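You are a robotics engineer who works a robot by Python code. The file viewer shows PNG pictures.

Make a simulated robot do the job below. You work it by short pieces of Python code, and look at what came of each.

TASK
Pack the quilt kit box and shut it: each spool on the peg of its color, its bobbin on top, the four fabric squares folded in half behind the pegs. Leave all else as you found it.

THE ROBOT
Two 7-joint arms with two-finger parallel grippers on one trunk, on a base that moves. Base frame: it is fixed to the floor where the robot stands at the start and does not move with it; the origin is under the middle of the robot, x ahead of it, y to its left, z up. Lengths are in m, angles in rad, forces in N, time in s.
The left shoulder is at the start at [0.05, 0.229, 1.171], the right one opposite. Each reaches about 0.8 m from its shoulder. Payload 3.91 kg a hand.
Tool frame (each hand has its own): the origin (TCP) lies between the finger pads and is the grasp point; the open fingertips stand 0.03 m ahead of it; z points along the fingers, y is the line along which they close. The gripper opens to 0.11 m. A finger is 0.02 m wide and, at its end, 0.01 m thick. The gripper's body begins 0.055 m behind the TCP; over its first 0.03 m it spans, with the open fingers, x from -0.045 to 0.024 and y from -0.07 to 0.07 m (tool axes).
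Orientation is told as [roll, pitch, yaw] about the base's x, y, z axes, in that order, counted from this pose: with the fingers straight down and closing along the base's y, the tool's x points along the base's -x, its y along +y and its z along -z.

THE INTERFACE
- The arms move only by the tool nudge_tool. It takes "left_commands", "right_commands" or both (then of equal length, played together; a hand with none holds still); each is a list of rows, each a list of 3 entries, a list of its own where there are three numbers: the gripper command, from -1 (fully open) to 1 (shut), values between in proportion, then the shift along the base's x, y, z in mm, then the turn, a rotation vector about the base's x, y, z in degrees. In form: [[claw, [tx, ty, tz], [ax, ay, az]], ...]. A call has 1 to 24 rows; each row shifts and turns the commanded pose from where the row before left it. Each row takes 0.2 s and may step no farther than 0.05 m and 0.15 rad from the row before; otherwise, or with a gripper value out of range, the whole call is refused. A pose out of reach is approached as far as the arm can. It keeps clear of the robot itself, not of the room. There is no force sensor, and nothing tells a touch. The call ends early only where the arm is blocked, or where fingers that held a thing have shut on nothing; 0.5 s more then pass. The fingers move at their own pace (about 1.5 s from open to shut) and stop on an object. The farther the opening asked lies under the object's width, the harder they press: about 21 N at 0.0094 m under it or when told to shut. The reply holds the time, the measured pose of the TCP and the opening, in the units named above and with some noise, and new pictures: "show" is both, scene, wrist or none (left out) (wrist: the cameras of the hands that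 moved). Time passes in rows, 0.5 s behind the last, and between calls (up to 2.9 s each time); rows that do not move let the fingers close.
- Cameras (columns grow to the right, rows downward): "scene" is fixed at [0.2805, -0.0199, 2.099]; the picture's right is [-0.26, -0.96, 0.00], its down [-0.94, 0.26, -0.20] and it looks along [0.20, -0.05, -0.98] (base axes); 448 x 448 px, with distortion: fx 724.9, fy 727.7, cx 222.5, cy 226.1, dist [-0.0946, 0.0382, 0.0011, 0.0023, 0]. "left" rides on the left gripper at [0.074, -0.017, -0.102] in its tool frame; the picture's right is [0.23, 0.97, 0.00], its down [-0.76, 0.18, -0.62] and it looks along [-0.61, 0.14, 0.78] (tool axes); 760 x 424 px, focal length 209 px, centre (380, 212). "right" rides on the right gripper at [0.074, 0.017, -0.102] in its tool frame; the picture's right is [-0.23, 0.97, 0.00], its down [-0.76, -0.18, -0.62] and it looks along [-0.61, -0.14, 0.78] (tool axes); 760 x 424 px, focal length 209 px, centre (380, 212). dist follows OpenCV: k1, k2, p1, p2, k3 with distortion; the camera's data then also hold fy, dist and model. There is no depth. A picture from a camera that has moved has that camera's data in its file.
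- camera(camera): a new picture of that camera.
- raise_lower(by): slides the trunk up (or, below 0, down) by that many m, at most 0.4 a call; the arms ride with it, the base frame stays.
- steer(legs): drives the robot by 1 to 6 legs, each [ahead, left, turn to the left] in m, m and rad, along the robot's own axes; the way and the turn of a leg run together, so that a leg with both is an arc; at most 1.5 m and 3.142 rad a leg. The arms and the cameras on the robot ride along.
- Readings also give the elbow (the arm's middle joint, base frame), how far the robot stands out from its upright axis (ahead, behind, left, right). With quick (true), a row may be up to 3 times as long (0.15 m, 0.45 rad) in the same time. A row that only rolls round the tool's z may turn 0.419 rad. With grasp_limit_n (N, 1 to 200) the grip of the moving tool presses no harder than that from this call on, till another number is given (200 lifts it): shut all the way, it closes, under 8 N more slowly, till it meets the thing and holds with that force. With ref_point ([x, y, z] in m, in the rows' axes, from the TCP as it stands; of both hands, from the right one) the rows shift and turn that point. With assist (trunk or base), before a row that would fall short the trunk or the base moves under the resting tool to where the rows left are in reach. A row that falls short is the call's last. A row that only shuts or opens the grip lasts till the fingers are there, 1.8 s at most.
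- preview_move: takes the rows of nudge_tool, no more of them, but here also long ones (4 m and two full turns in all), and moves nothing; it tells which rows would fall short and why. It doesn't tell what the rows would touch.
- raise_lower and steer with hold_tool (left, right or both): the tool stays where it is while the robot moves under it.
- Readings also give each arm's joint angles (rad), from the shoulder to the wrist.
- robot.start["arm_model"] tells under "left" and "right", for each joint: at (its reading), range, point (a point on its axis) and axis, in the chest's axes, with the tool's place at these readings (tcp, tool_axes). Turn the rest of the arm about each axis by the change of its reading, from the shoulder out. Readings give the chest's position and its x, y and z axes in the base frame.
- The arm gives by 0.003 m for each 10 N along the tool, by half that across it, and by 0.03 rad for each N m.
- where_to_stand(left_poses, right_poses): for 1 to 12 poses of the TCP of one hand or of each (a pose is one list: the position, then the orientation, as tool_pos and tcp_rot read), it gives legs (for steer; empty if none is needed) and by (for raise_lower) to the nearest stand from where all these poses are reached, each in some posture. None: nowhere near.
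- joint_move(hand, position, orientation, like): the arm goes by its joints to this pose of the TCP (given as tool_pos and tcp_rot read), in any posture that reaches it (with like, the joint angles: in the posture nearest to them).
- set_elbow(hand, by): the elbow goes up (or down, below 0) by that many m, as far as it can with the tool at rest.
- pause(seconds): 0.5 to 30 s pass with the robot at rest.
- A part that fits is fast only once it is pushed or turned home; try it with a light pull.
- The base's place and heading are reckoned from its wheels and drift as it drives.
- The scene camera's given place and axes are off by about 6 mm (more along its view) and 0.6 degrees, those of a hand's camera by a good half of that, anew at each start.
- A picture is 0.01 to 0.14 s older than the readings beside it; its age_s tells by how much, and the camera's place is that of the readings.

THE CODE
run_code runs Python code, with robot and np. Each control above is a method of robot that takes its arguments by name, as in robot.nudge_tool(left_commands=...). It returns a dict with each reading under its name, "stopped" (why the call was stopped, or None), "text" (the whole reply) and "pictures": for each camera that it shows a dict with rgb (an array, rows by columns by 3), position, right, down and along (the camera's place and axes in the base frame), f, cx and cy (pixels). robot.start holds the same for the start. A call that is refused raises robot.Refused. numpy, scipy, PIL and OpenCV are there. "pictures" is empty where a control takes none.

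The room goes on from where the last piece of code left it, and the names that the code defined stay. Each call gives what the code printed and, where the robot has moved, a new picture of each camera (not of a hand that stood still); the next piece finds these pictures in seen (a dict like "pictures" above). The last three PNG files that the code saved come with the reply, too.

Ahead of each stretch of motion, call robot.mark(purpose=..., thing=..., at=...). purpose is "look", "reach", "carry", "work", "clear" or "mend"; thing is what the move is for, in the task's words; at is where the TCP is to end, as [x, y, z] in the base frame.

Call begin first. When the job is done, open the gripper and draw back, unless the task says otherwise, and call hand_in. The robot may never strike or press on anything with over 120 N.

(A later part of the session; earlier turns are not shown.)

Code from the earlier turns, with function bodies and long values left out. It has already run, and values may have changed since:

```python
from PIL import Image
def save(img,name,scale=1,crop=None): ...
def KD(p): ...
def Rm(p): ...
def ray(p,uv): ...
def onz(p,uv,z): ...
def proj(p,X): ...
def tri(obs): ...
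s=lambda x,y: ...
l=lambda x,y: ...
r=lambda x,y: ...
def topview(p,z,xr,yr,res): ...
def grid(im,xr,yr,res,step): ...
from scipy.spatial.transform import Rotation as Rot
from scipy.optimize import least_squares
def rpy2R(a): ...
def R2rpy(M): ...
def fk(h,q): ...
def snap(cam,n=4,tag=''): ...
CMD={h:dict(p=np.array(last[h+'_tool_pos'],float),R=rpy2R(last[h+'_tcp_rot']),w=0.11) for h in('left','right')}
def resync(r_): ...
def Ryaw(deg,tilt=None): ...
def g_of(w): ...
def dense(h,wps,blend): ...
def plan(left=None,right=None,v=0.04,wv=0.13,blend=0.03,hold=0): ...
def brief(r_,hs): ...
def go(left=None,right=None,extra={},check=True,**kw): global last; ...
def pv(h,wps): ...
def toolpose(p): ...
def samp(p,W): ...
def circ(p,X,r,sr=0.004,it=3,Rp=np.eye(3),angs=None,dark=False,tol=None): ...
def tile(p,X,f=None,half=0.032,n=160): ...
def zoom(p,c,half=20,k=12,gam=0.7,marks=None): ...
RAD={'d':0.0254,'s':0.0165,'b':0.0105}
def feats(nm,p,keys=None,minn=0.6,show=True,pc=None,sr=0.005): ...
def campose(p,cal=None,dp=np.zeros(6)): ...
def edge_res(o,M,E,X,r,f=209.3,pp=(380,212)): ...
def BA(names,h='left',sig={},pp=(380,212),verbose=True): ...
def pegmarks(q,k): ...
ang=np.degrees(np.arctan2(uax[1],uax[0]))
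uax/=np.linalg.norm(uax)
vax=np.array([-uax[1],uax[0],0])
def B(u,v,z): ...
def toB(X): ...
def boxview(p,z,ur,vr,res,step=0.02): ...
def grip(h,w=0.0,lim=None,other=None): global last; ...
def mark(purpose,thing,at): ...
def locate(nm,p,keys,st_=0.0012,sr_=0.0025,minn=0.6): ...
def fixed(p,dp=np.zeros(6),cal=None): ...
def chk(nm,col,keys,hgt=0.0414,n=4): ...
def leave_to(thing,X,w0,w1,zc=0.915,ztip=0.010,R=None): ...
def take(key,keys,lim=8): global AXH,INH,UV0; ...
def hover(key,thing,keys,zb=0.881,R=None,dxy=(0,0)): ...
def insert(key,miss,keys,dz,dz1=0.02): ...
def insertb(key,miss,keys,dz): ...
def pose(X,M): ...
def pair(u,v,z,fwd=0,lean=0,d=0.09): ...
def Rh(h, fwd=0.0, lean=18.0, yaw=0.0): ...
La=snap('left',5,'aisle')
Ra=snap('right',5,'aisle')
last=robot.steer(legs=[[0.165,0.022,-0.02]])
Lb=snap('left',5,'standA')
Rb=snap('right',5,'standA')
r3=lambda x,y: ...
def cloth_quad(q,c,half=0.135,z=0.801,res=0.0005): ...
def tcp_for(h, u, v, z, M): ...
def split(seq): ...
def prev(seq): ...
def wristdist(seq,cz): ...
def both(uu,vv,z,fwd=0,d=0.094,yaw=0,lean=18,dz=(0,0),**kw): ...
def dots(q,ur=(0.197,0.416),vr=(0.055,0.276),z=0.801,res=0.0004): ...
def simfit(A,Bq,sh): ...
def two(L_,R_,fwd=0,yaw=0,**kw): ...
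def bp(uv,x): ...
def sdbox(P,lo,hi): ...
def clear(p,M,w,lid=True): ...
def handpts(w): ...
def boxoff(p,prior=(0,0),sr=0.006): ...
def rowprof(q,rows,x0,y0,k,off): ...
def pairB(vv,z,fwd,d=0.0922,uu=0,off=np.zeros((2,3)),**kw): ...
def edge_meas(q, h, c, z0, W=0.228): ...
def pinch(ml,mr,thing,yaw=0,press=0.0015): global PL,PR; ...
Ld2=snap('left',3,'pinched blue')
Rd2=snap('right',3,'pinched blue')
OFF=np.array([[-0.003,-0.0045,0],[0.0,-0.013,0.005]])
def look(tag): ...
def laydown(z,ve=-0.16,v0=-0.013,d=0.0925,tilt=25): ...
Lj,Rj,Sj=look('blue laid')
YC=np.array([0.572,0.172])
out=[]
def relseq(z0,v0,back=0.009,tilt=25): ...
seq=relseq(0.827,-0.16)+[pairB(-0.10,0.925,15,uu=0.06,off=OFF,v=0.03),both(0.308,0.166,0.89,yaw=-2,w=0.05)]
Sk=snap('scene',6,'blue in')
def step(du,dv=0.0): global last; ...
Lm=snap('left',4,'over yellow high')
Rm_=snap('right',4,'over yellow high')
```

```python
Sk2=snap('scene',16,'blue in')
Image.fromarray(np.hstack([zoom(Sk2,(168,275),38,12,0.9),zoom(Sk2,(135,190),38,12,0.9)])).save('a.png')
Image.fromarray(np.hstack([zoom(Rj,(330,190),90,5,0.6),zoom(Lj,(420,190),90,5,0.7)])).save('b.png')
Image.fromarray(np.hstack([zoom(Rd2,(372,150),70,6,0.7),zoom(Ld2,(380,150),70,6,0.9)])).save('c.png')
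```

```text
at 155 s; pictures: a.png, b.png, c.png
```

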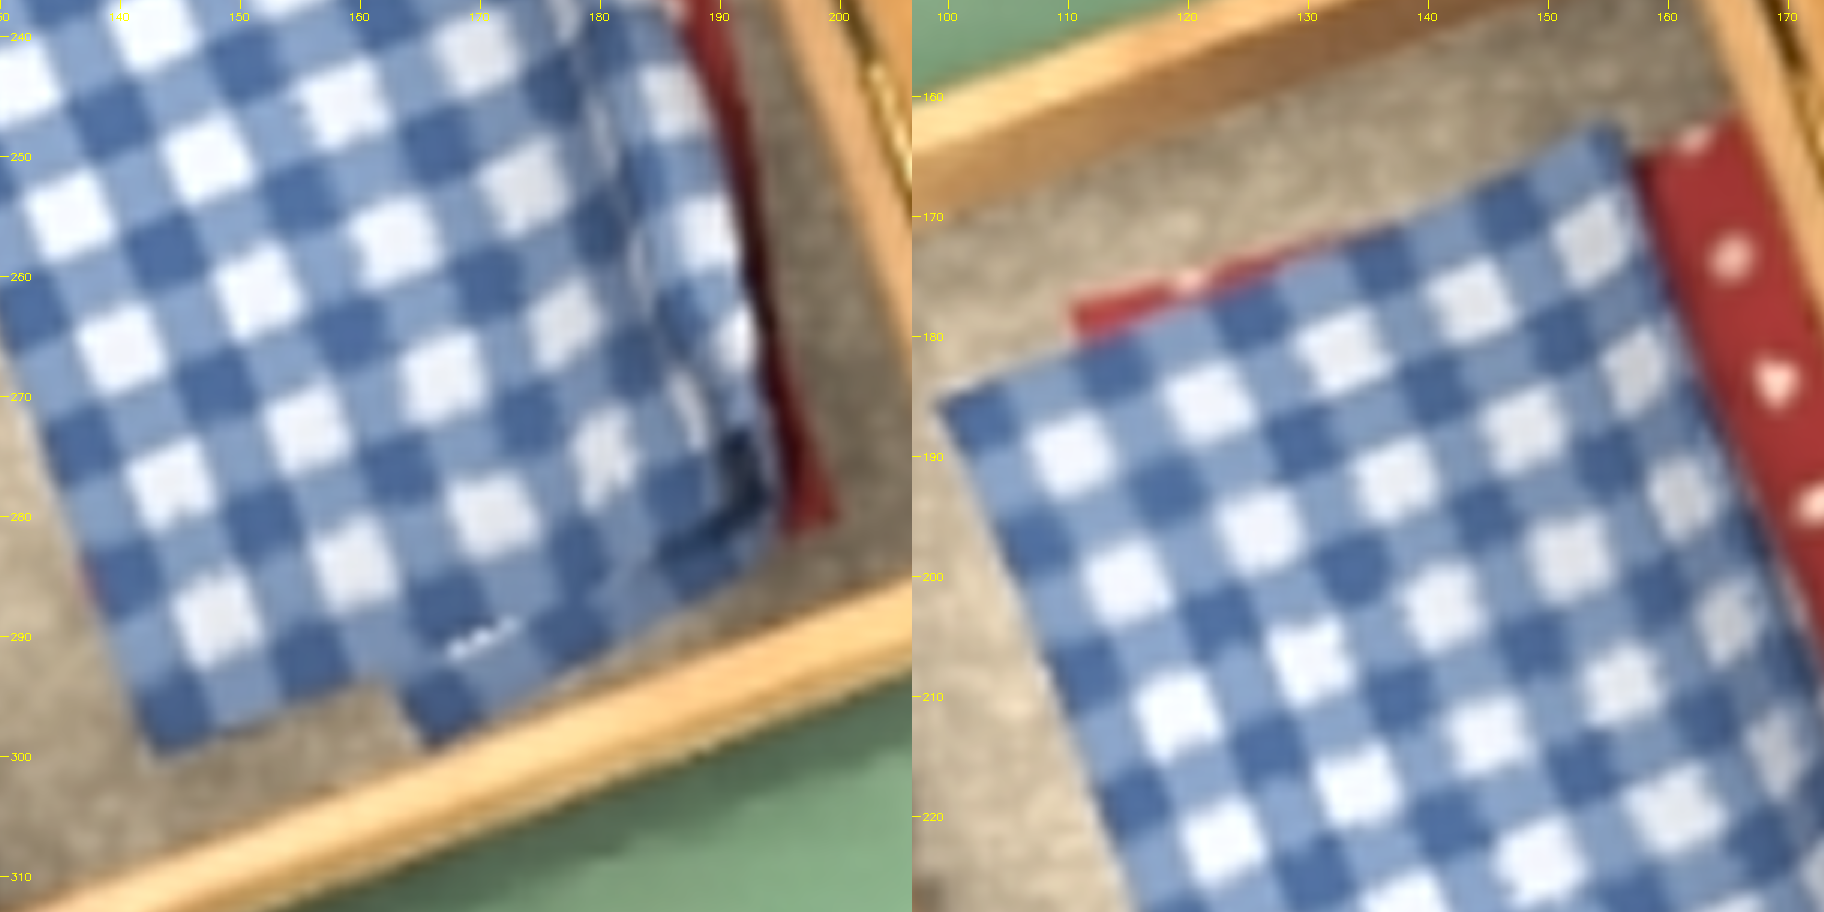

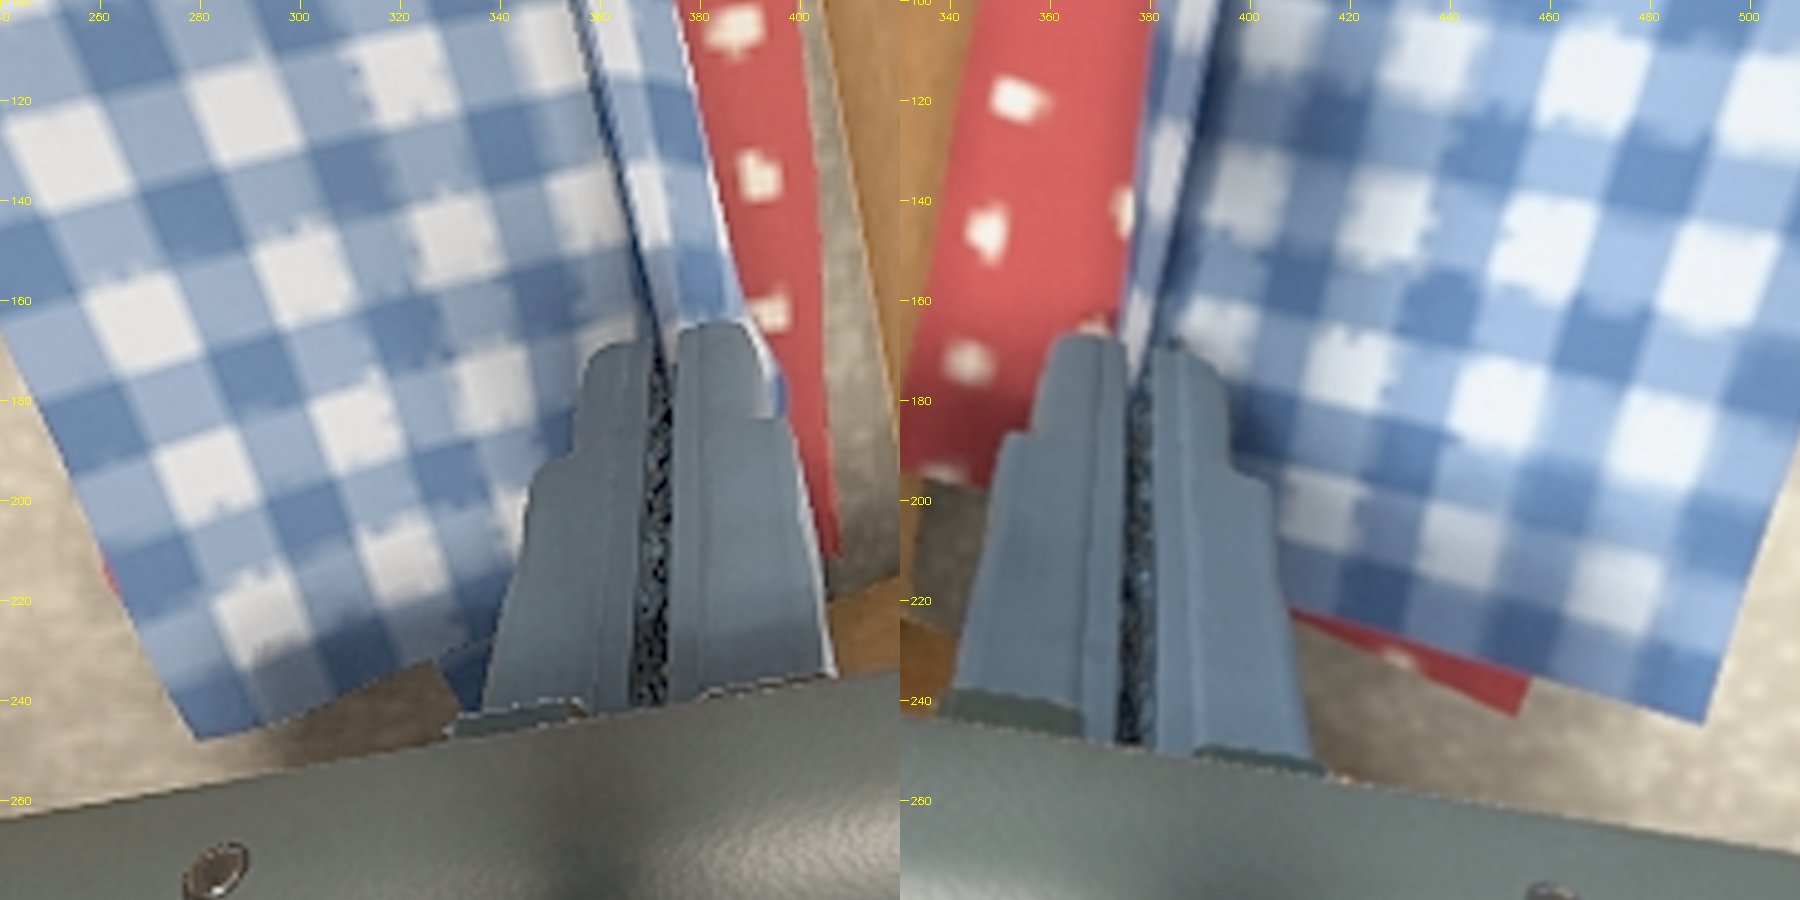

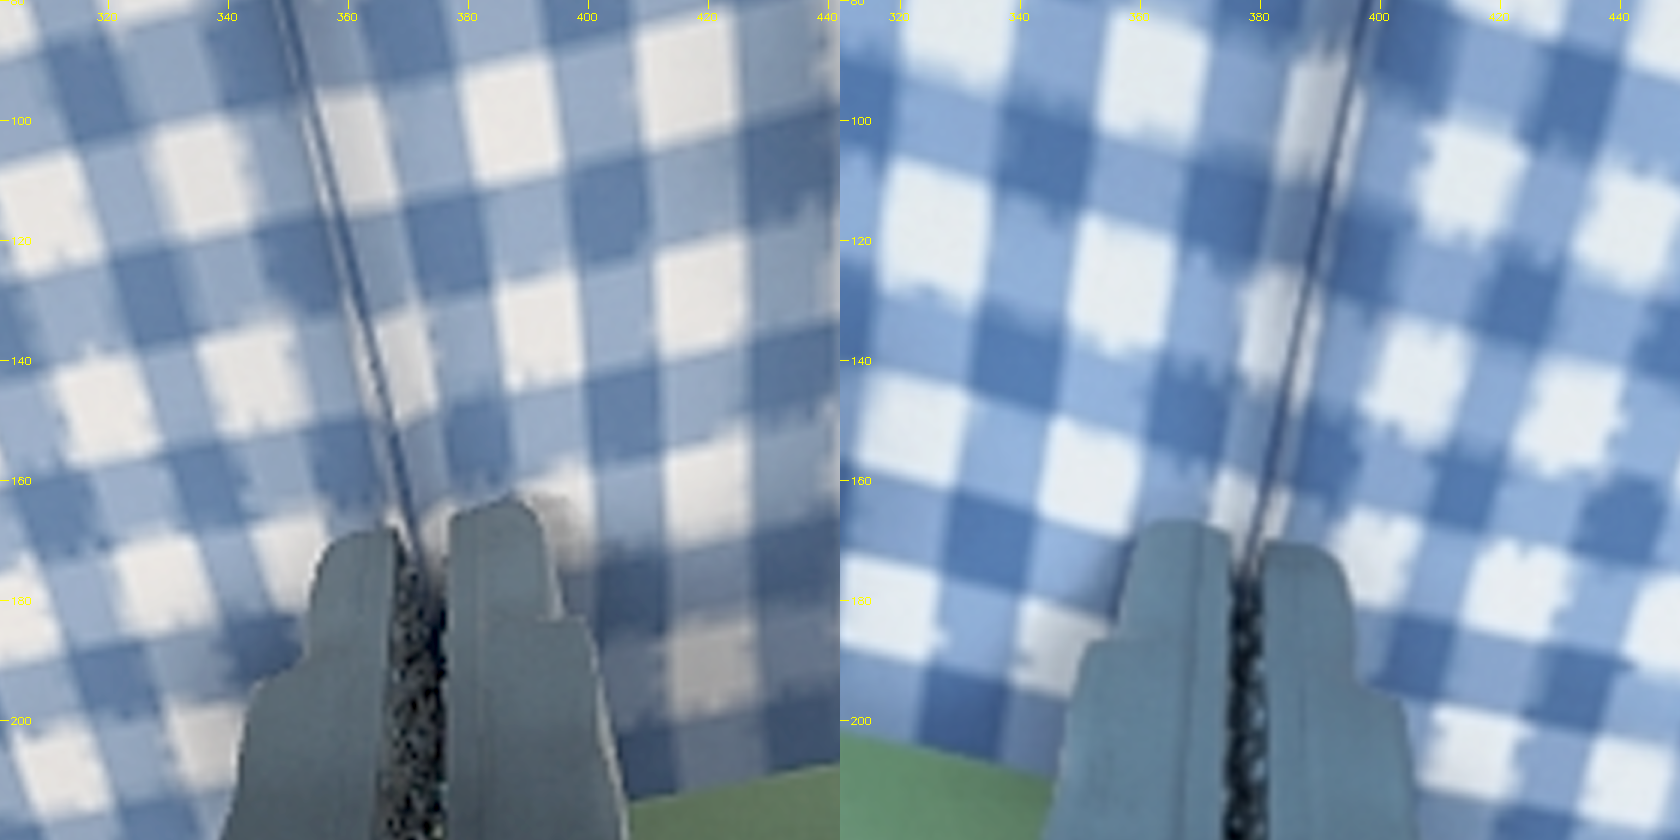

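```python
mark('mend','blue fabric square',pairB(-.17,.83,15,off=OFF)[0]['p'])
step(-0.2625)
CMD['left']['w']=CMD['right']['w']=0.05
seq=[pairB(0.10,0.925,5,uu=0.2,off=OFF),pairB(-0.16,0.935,15,off=OFF,w=0.034)]
prev(seq); print([clear(x['p'],x['R'],0.034) for x in pairB(-0.16,0.865,15)])
go(**split(seq),blend=0.04)
last=robot.raise_lower(by=-0.07); resync(last); brief(last,['left','right']); print(last['stands out'])
Ln,Rn,Sn=look('over blue fold')
print(boxoff(Ln,(-.004,-.004),0.005)); print(boxoff(Rn,(0,-.013),0.005))
Image.fromarray(np.hstack([zoom(Ln,(400,125),125,3.5 if False else 4,0.9),zoom(Rn,(350,125),125,4,0.7)])).save('a.png')
Image.fromarray(np.hstack([boxview(p,z,(-0.17,0.17),(-0.25,0.07),0.0005,0.02) for p,z in((fixed(Ln),.817),(fixed(Rn),.822))])).save('b.png')
```

```text
-0.0001, 1.0]] | base [0.1442 0.4763 1.1694] [0.6515, 0.6666, -1.475]
every row is in reach
[('lid', np.float64(25.1)), ('lid', np.float64(25.1))]
rows 13
left t 161.4 pos [0.6565 0.0304 0.9653] err mm [ 1.   0.2 -0.2] rot err deg [-0.08  0.05  0.02] w 0.0342 q [1.494, -0.035, -1.517, 0.745, -1.613, 1.148, -0.846] elb [0.884, 0.3282, 1.1471] chest z 1.1696
right t 161.4 pos [0.4776 0.0051 0.9702] err mm [ 1.4  0.4 -0.3] rot err deg [ 0.26 -0.01  0.18] w 0.0336 q [1.698, 0.611, -1.927, 1.044, -1.108, 1.037, -1.302] elb [0.2928, 0.316, 1.196] chest z 1.1696
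left t 162.8 pos [0.6566 0.0306 0.8958] err mm [0. 0. 0.] rot err deg [0. 0. 0.] w 0.0342 q [1.496, -0.035, -1.527, 0.745, -1.606, 1.143, -0.846] elb [0.884, 0.328, 1.0793] chest z 1.1014
right t 162.8 pos [0.4774 0.0053 0.9016] err mm [0. 0. 0.] rot err deg [0. 0. 0.] w 0.0336 q [1.709, 0.609, -1.951, 1.045, -1.089, 1.026, -1.307] elb [0.2938, 0.316, 1.13] chest z 1.1014
[0.68, 0.3, 0.3, 0.46]
[[ 0.0327 -0.0016 -0.005   0.0103  0.9306]
 [ 0.098  -0.0017 -0.0046  0.0104  0.9583]]
[[-0.098   0.003  -0.0111  0.0105  0.8889]
 [-0.0327  0.0053 -0.0083  0.0106  0.9722]]
at 163 s; pictures: scene, right, left, a.png, b.png
```

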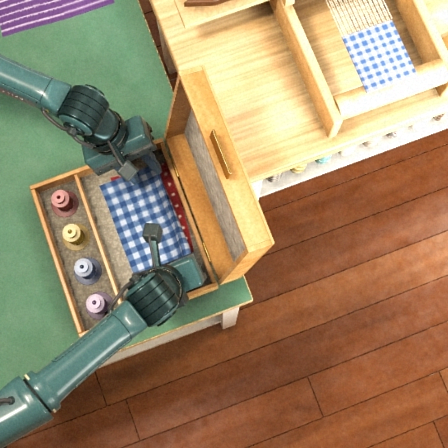

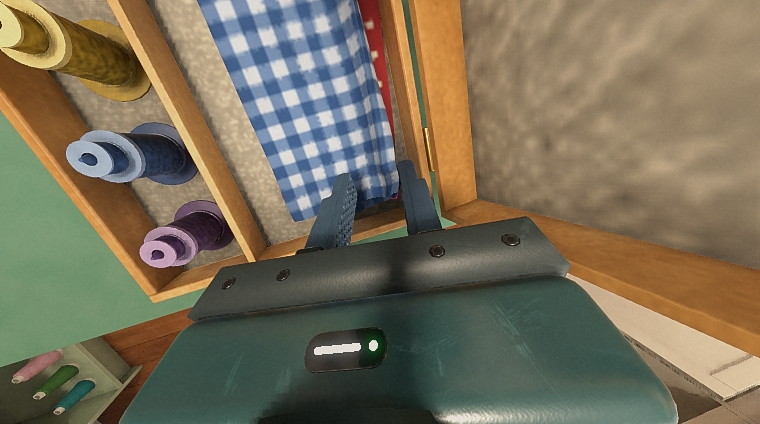

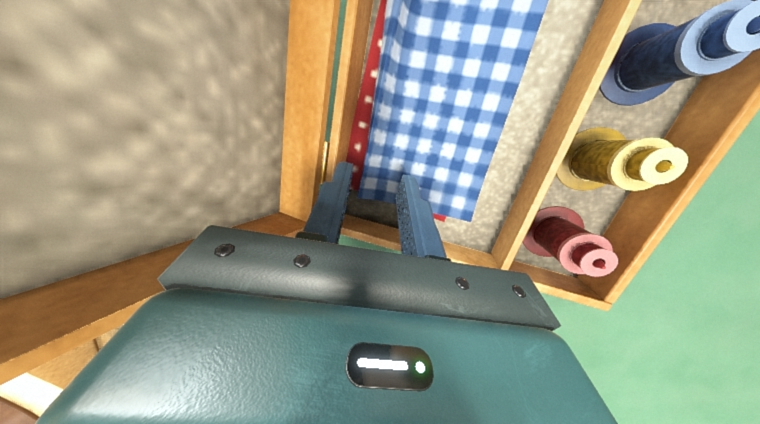

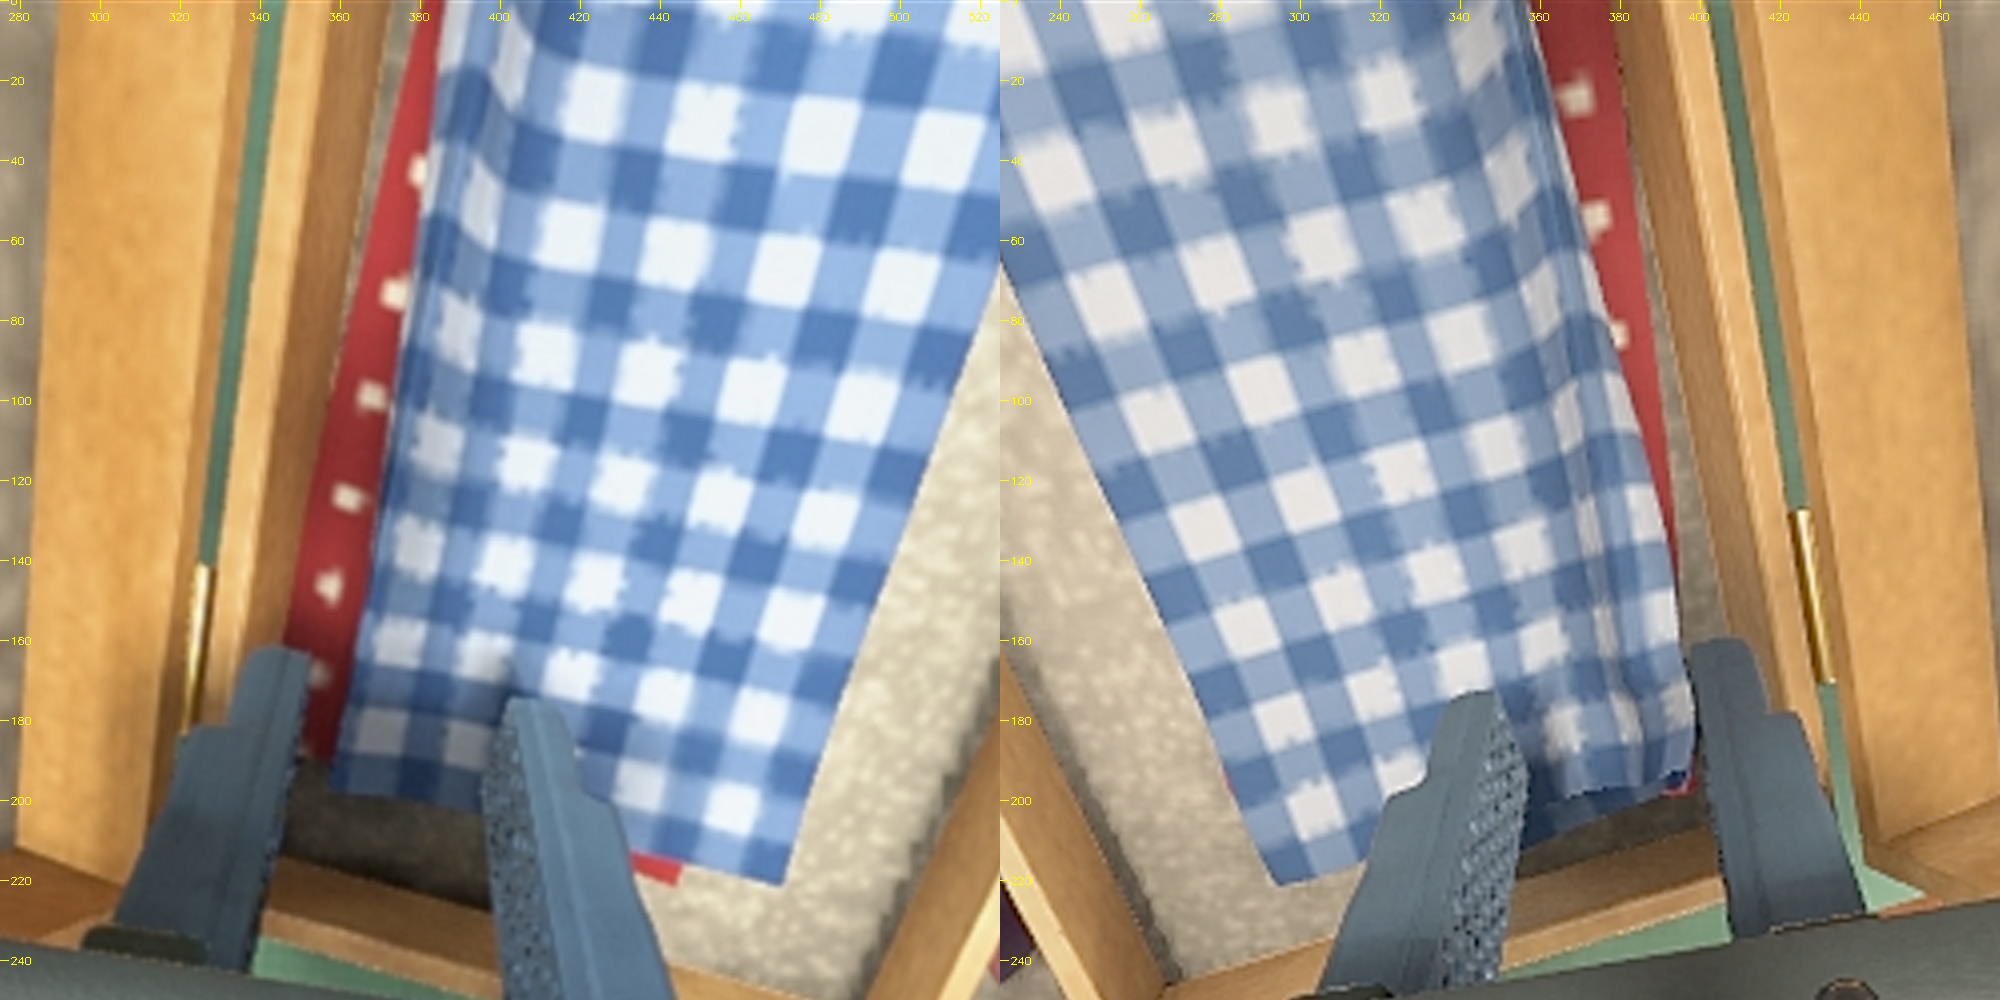

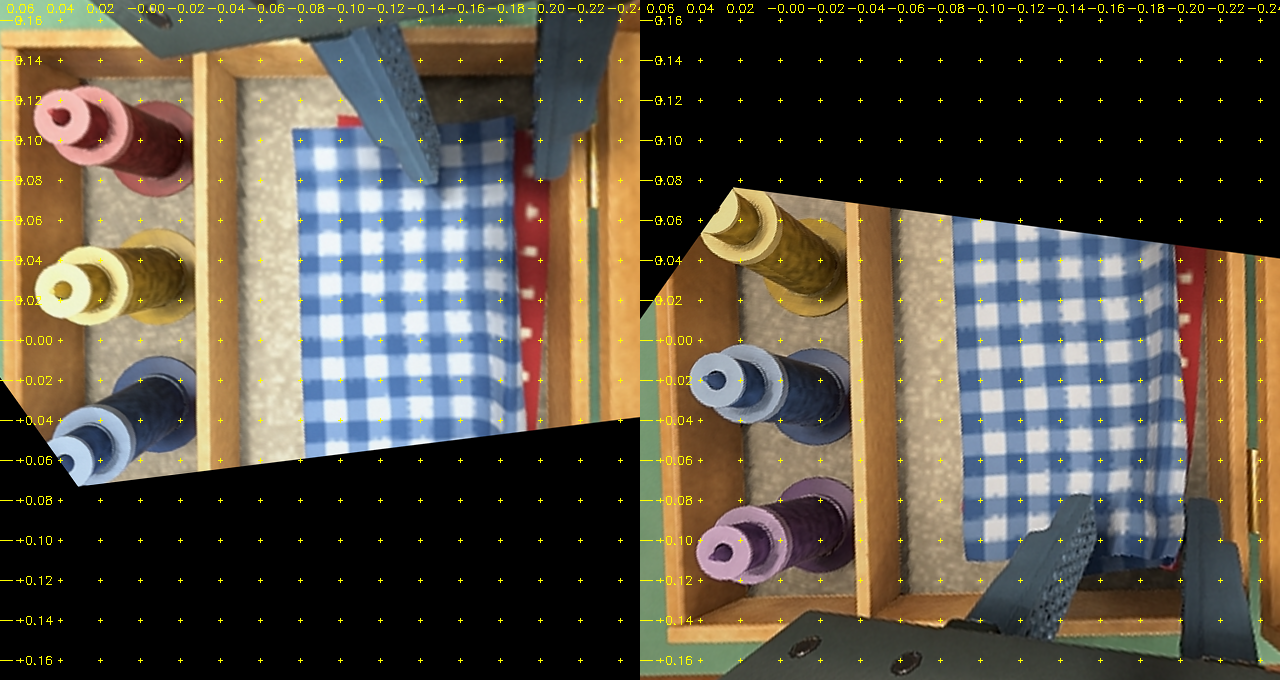

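```python
def bobfit(q,prior):
    # box offset (du,dv,dz) as this hand tells it, from the bobbin tops
    ob=[]
    for uu in(-.098,-.0327,.0327,.098):
        X=B(uu+prior[0],prior[1],0.8658+prior[2]); uv=proj(q,X)
        if not(15<uv[0]<750 and 10<uv[1]<290): continue
        f=circ(q,X,RAD['b'],sr=0.004)
        if f and f['n']>0.6: ob.append((uu,f))
    def res(d): return np.concatenate([edge_res(q['position'],Rm(q),f['E'],B(uu+d[0],d[1],0.8658+d[2]),0.0104,pp=(q['cx'],q['cy'])) for uu,f in ob])
    return least_squares(res,np.array(prior,float),x_scale=1e-3).x,len(ob)
oL=bobfit(fixed(Ln),(-.002,-.005,0)); oR=bobfit(fixed(Rn),(.004,-.011,.004)); print(oL,oR)
def prof(q,cols,f,off,pitch=0.228/10.5):
    for c in cols:
        uv=[f(*p) for p in c]; z=0.82
        for _ in range(4):
            P=np.array([toB(onz(q,p,z)) for p in uv]); s_=np.linalg.norm(np.diff(P,axis=0),axis=1).mean(); z=q['position'][2]-(q['position'][2]-z)*pitch/s_
        print('  u %.3f v %.4f z %.4f'%(P[:,0].mean()-off[0],P[:,1].mean()-off[1],z-off[2]))
fr=lambda x,y:(225+(x-1000)/4,y/4); fl=lambda x,y:(275+x/4,y/4)
CR=[[(1313,810),(1283,722),(1248,627),(1203,528)],[(1376,682),(1342,597),(1305,497)],[(1463,667),(1435,573),(1400,476)],[(1562,728),(1541,647),(1520,545),(1497,447)],[(1627,712),(1606,630),(1588,525),(1567,418)],[(1677,705),(1662,617),(1643,512),(1618,400)]]
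CL=[[(731,808),(760,718),(792,621),(825,519)],[(636,782),(663,696),(689,603),(721,500)],[(572,676),(595,583),(619,483)],[(483,660),(505,565),(527,463)],[(381,732),(399,642),(418,546),(438,444)]]
print('right');prof(fixed(Rn),CR,fr,oR[0]); print('left');prof(fixed(Ln),CL,fl,oL[0])
# scene camera: fit to known points, then triangulate the near-end whites
Sq=dict(Sk2); obs=[]
for uu in(-.098,-.0327,.0327,.098):
    f=circ(Sq,B(uu,0,0.8658)+[0.002,0,0],RAD['b'],sr=0.007)
    print(uu,None if f is None else (toB(f['X'])-[uu,0,0],f['n'],f['r']))
Image.fromarray(boxview(Sk2,0.846,(-0.17,0.17),(-0.25,0.07),0.0004,0.02)).save('a.png')
```

```text
(array([-0.0016, -0.0043, -0.0005]), 2) (array([ 0.0044, -0.0139,  0.0048]), 2)
right
  u -0.067 v -0.0923 z 0.8148
  u -0.053 v -0.1133 z 0.8045
  u -0.054 v -0.1353 z 0.8116
  u -0.064 v -0.1560 z 0.8112
  u -0.063 v -0.1714 z 0.8201
  u -0.063 v -0.1824 z 0.8280
left
  u 0.061 v -0.0880 z 0.8112
  u 0.062 v -0.1100 z 0.8079
  u 0.052 v -0.1322 z 0.8066
  u 0.052 v -0.1530 z 0.8128
  u 0.064 v -0.1728 z 0.8164
-0.098 (array([ 0.0025, -0.0064,  0.8658]), np.float64(0.5555555555555556), np.float64(0.011988638818314652))
-0.0327 (array([ 0.0022, -0.0066,  0.8658]), np.float64(0.5277777777777778), np.float64(0.011905314017777738))
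0.0327 (array([ 0.0049, -0.0086,  0.8658]), np.float64(0.5972222222222222), np.float64(0.011736309389192637))
0.098 (array([ 0.0044, -0.008 ,  0.8658]), np.float64(0.5833333333333334), np.float64(0.010895880589536309))
at 163 s; pictures: a.png
```

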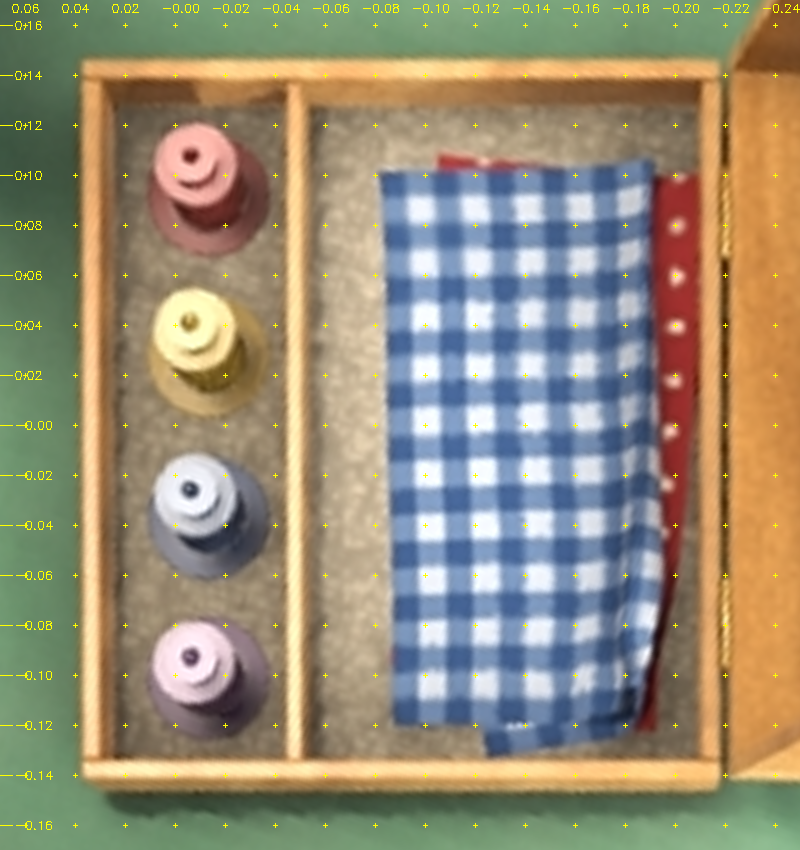

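```python
OFF=np.array([oL[0],oR[0]])
MS=Rot.from_rotvec(-uax*np.radians(10)).as_matrix()@Ryaw(ang+90)
print('tool x,y in box axes',MS[:,0]@uax,MS[:,0]@vax,MS[:,1]@uax)
WS=0.02
def strad(u_pad,vv,z,**kw):
    # front lower edge of the inner finger's pad at (u_pad,vv,z)
    sy=np.sign(MS[:,1]@uax)
    return dict(p=B(*(np.array([u_pad,vv,z])+OFF[1]))-MS@np.array([-0.01,sy*WS/2,0.03]),R=MS,**kw)
MP=Rh('left',3,18)
def pin(uu,vv,z,**kw): return dict(p=tcp_for('left',*(np.array([uu,vv,z])+OFF[0]),MP),R=MP,**kw)
def cl(h,w_,w):
    return clear(w_['p']-(OFF[0 if h=='left' else 1]@np.array([uax,vax,[0,0,1]])),w_['R'],w)
print(cl('left',pin(0.035,-0.075,0.819),0.0),cl('right',strad(-0.131,-0.119,0.814),WS),cl('right',strad(-0.131,-0.082,0.814),WS))
Lw=[pin(0.035,-0.075,0.85,w=0.0)]; Rw=[strad(-0.131,-0.119,0.856,w=WS)]
print(robot.preview_move(left_commands=pv('left',Lw+[pin(0.035,-0.075,0.818)]*2),right_commands=pv('right',Rw+[strad(-0.131,-0.119,0.812),strad(-0.131,-0.08,0.812)]))['text'])
```

```text
tool x,y in box axes -6.011587806543475e-17 -0.984807753012208 -0.9999999999999999
('spool', np.float64(14.5)) ('side', np.float64(4.0)) ('side', np.float64(4.0))
every row is in reach
at 163 s; pictures: scene
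```

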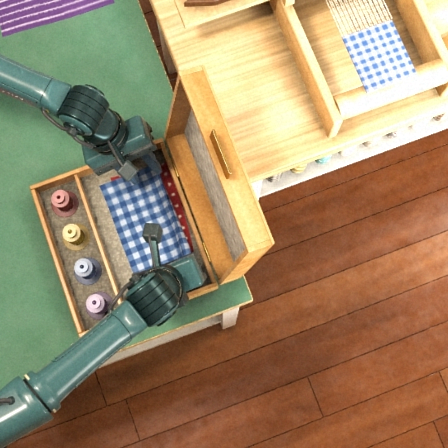

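```python
mark('mend','blue fabric square',strad(-0.131,-0.119,0.814)['p'])
go(left=[pin(0.035,-0.075,0.862,w=0.0),pin(0.035,-0.075,0.84)],right=[strad(-0.131,-0.119,0.868,w=WS),strad(-0.131,-0.119,0.852)],v=0.025,blend=0.01)
Lo,Ro,So=look('over corner')
print(bobfit(fixed(Lo),OFF[0]),bobfit(fixed(Ro),OFF[1]))
def shifted(q,off):
    q=dict(q); q['position']=q['position']-off@np.array([uax,vax,[0,0,1]]); return q
Image.fromarray(np.hstack([boxview(shifted(fixed(Ro),OFF[1]),z,(-0.16,-0.04),(-0.2,-0.02),0.0002,0.01) for z in(.813,.846)])).save('a.png')
Image.fromarray(boxview(shifted(fixed(Lo),OFF[0]),.816,(-0.06,0.14),(-0.2,-0.02),0.00025,0.02)).save('b.png')
```

```text
rows 15
left t 166.2 pos [0.5926 0.1027 0.8704] err mm [-0.  -0.5 -0.7] rot err deg [0.04 0.25 0.16] w 0.0 q [1.452, -0.103, -1.529, 0.846, -1.543, 1.246, -0.656] elb [0.8631, 0.3303, 1.0649] chest z 1.0998
right t 166.2 pos [0.429  0.0278 0.8866] err mm [-0.2  0.2 -1.5] rot err deg [ 0.08  0.12 -0.12] w 0.0204 q [1.815, 0.597, -2.138, 1.15, -1.283, 1.124, 0.473] elb [0.295, 0.319, 1.154] chest z 1.0998
Traceback (most recent call last):
  File "code64", line 5, in <module>
    print(bobfit(fixed(Lo),OFF[0]),bobfit(fixed(Ro),OFF[1]))
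                                   ~~~~~~^^^^^^^^^^^^^^^^^^
  File "code62", line 11, in bobfit
    return least_squares(res,np.array(prior,float),x_scale=1e-3).x,len(ob)
           ~~~~~~~~~~~~~^^^^^^^^^^^^^^^^^^^^^^^^^^^^^^^^^^^^^^^^
  File "code62", line 10, in res
    def res(d): return np.concatenate([edge_res(q['position'],Rm(q),f['E'],B(uu+d[0],d[1],0.8658+d[2]),0.0104,pp=(q['cx'],q['cy'])) for uu,f in ob])
                       ~~~~~~~~~~~~~~^^^^^^^^^^^^^^^^^^^^^^^^^^^^^^^^^^^^^^^^^^^^^^^^^^^^^^^^^^^^^^^^^^^^^^^^^^^^^^^^^^^^^^^^^^^^^^^^^^^^^^^^^^^^^^^
ValueError: need at least one array to concatenate
at 166 s; pictures: scene, right, left
```

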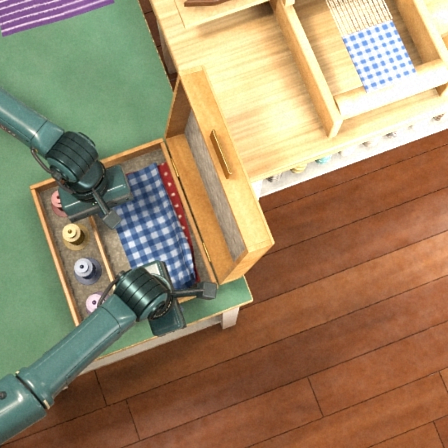

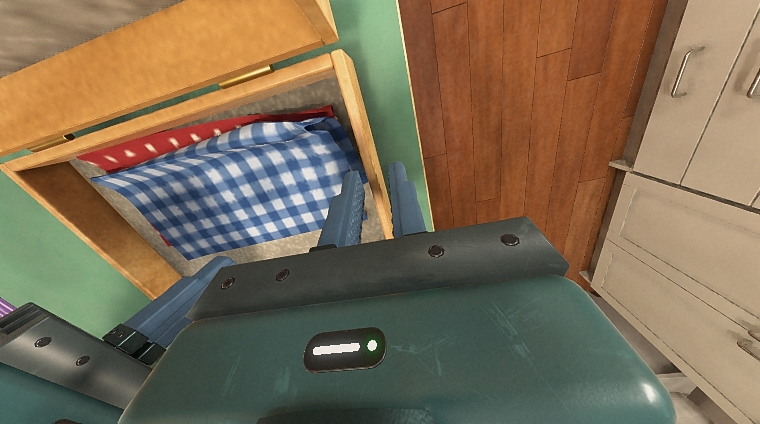

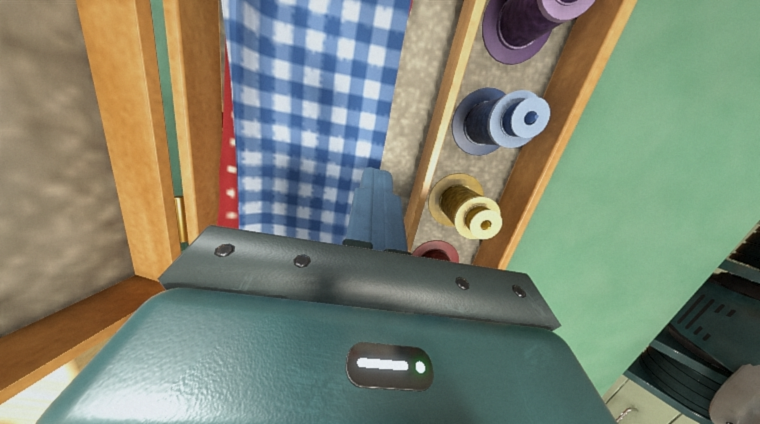

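```python
print(bobfit(fixed(Lo),OFF[0]))
def shifted(q,off):
    q=dict(q); q['position']=q['position']-off@np.array([uax,vax,[0,0,1]]); return q
Image.fromarray(np.hstack([boxview(shifted(fixed(Ro),OFF[1]),z,(-0.16,-0.04),(-0.22,-0.04),0.0002,0.01) for z in(.813,.846)])).save('a.png')
Image.fromarray(boxview(shifted(fixed(Lo),OFF[0]),.816,(-0.1,0.1),(-0.2,-0.02),0.00025,0.02)).save('b.png')
save(Ro['rgb'],'c.png',5,(60,60,420,280))
```

```text
(array([-0.0016, -0.0042, -0.0004]), 2)
at 166 s; pictures: a.png, b.png, c.png
```

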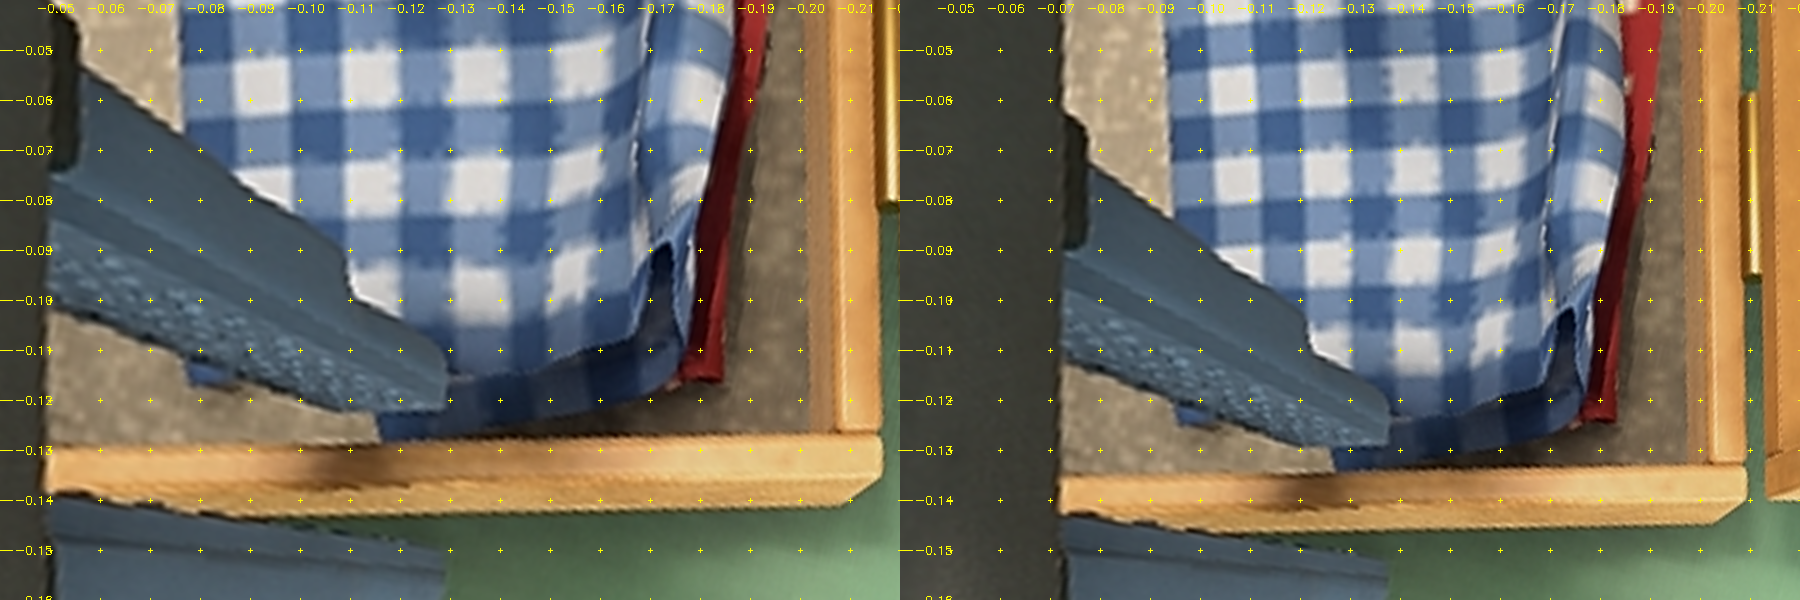

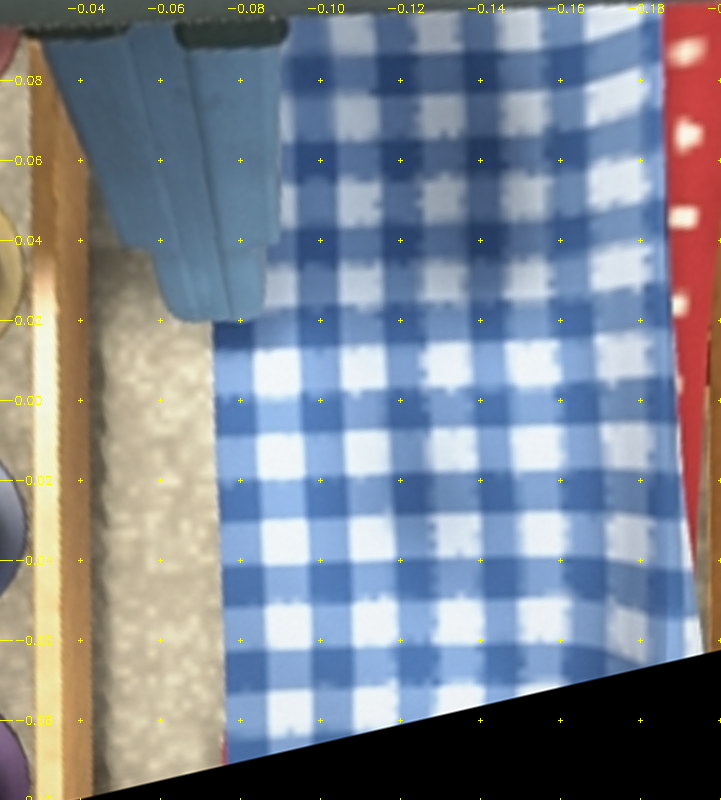

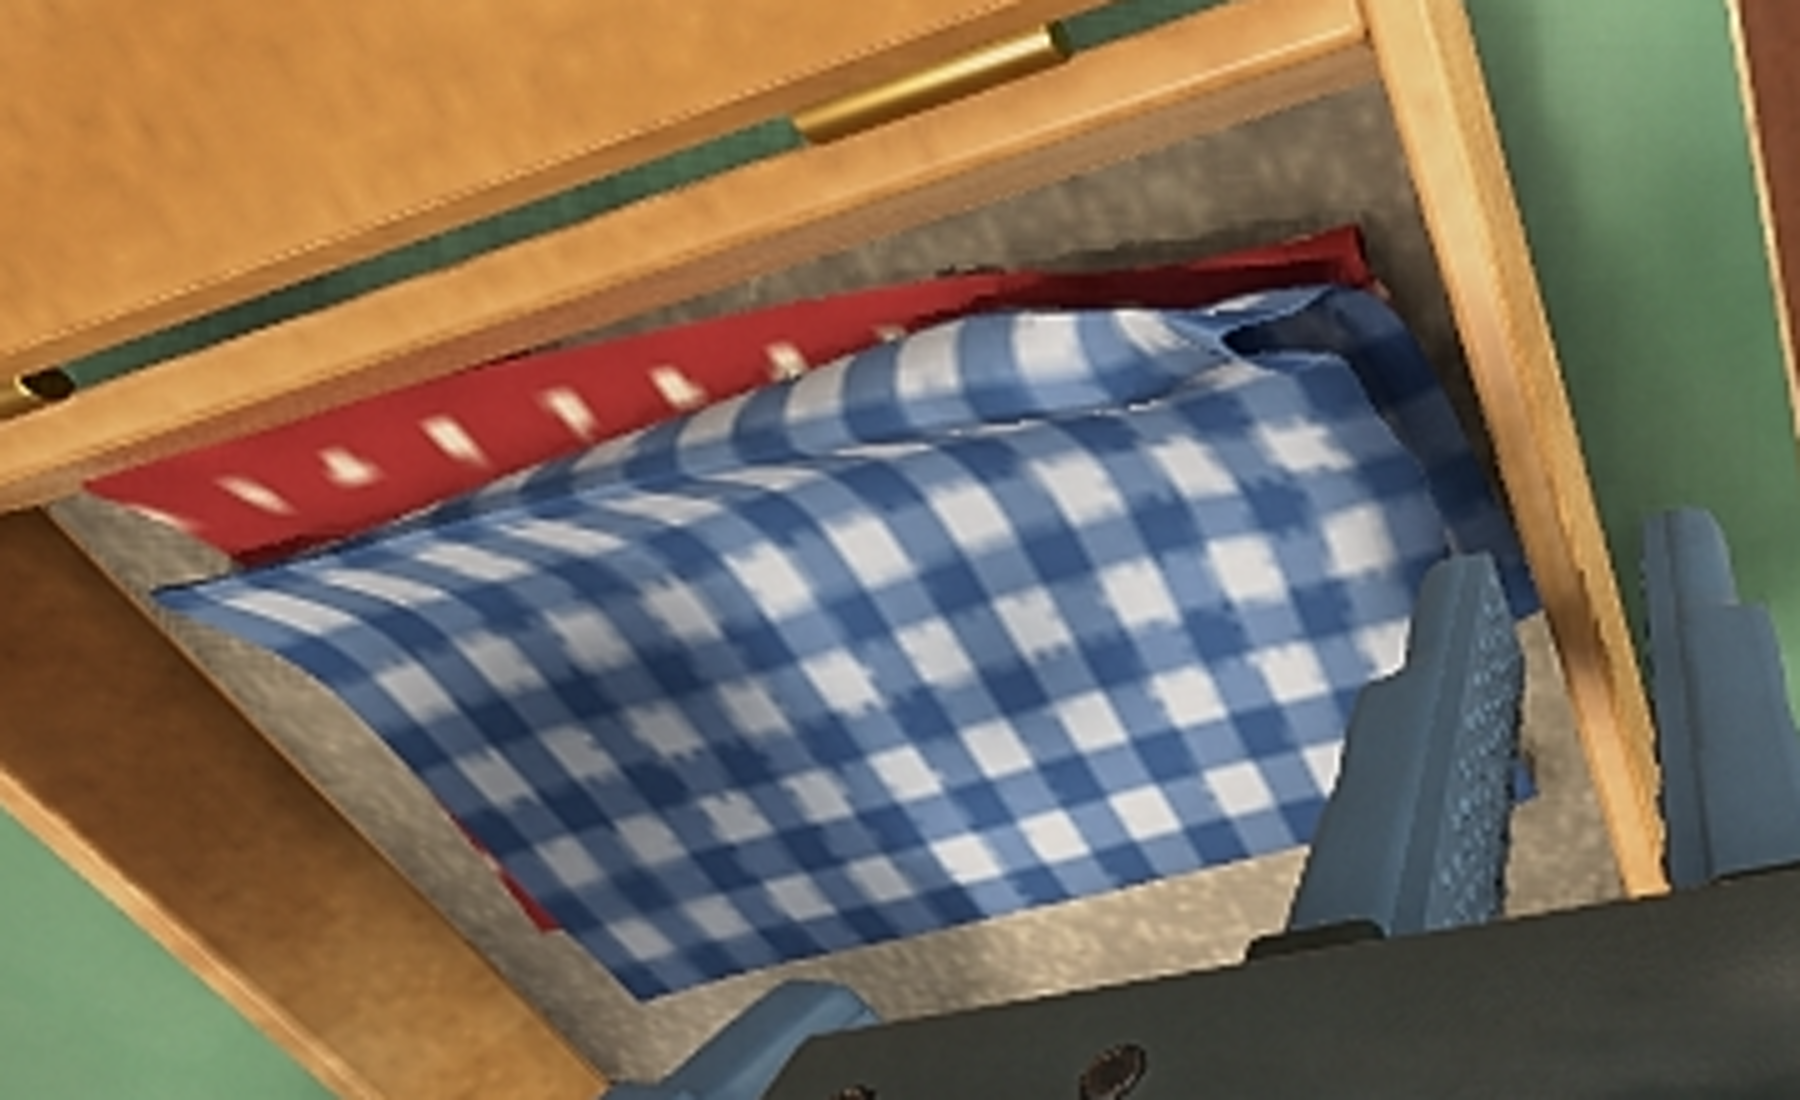

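```python
go(left=[pin(0.035,-0.075,0.826,v=0.015),pin(0.035,-0.075,0.8165,v=0.004)],right=[strad(-0.1305,-0.121,0.823,v=0.015),strad(-0.1305,-0.121,0.8135,v=0.004)],blend=0)
Ro2=snap('right',3,'on corner'); save(Ro2['rgb'],'c.png',5,(160,60,460,280))
```

```text
rows 6
left t 167.7 pos [0.5923 0.103  0.8475] err mm [-0.3 -0.2 -0.1] rot err deg [0.04 0.25 0.16] w 0.0 q [1.414, -0.112, -1.546, 0.822, -1.559, 1.211, -0.674] elb [0.8601, 0.332, 1.0531] chest z 1.0999
right t 167.7 pos [0.4298 0.0259 0.8502] err mm [-0.1  0.2  0.6] rot err deg [-0.04  0.11 -0.01] w 0.0204 q [1.74, 0.579, -2.142, 1.117, -1.3, 1.061, 0.471] elb [0.3, 0.3131, 1.134] chest z 1.0999
at 168 s; pictures: scene, right, left, c.png
```

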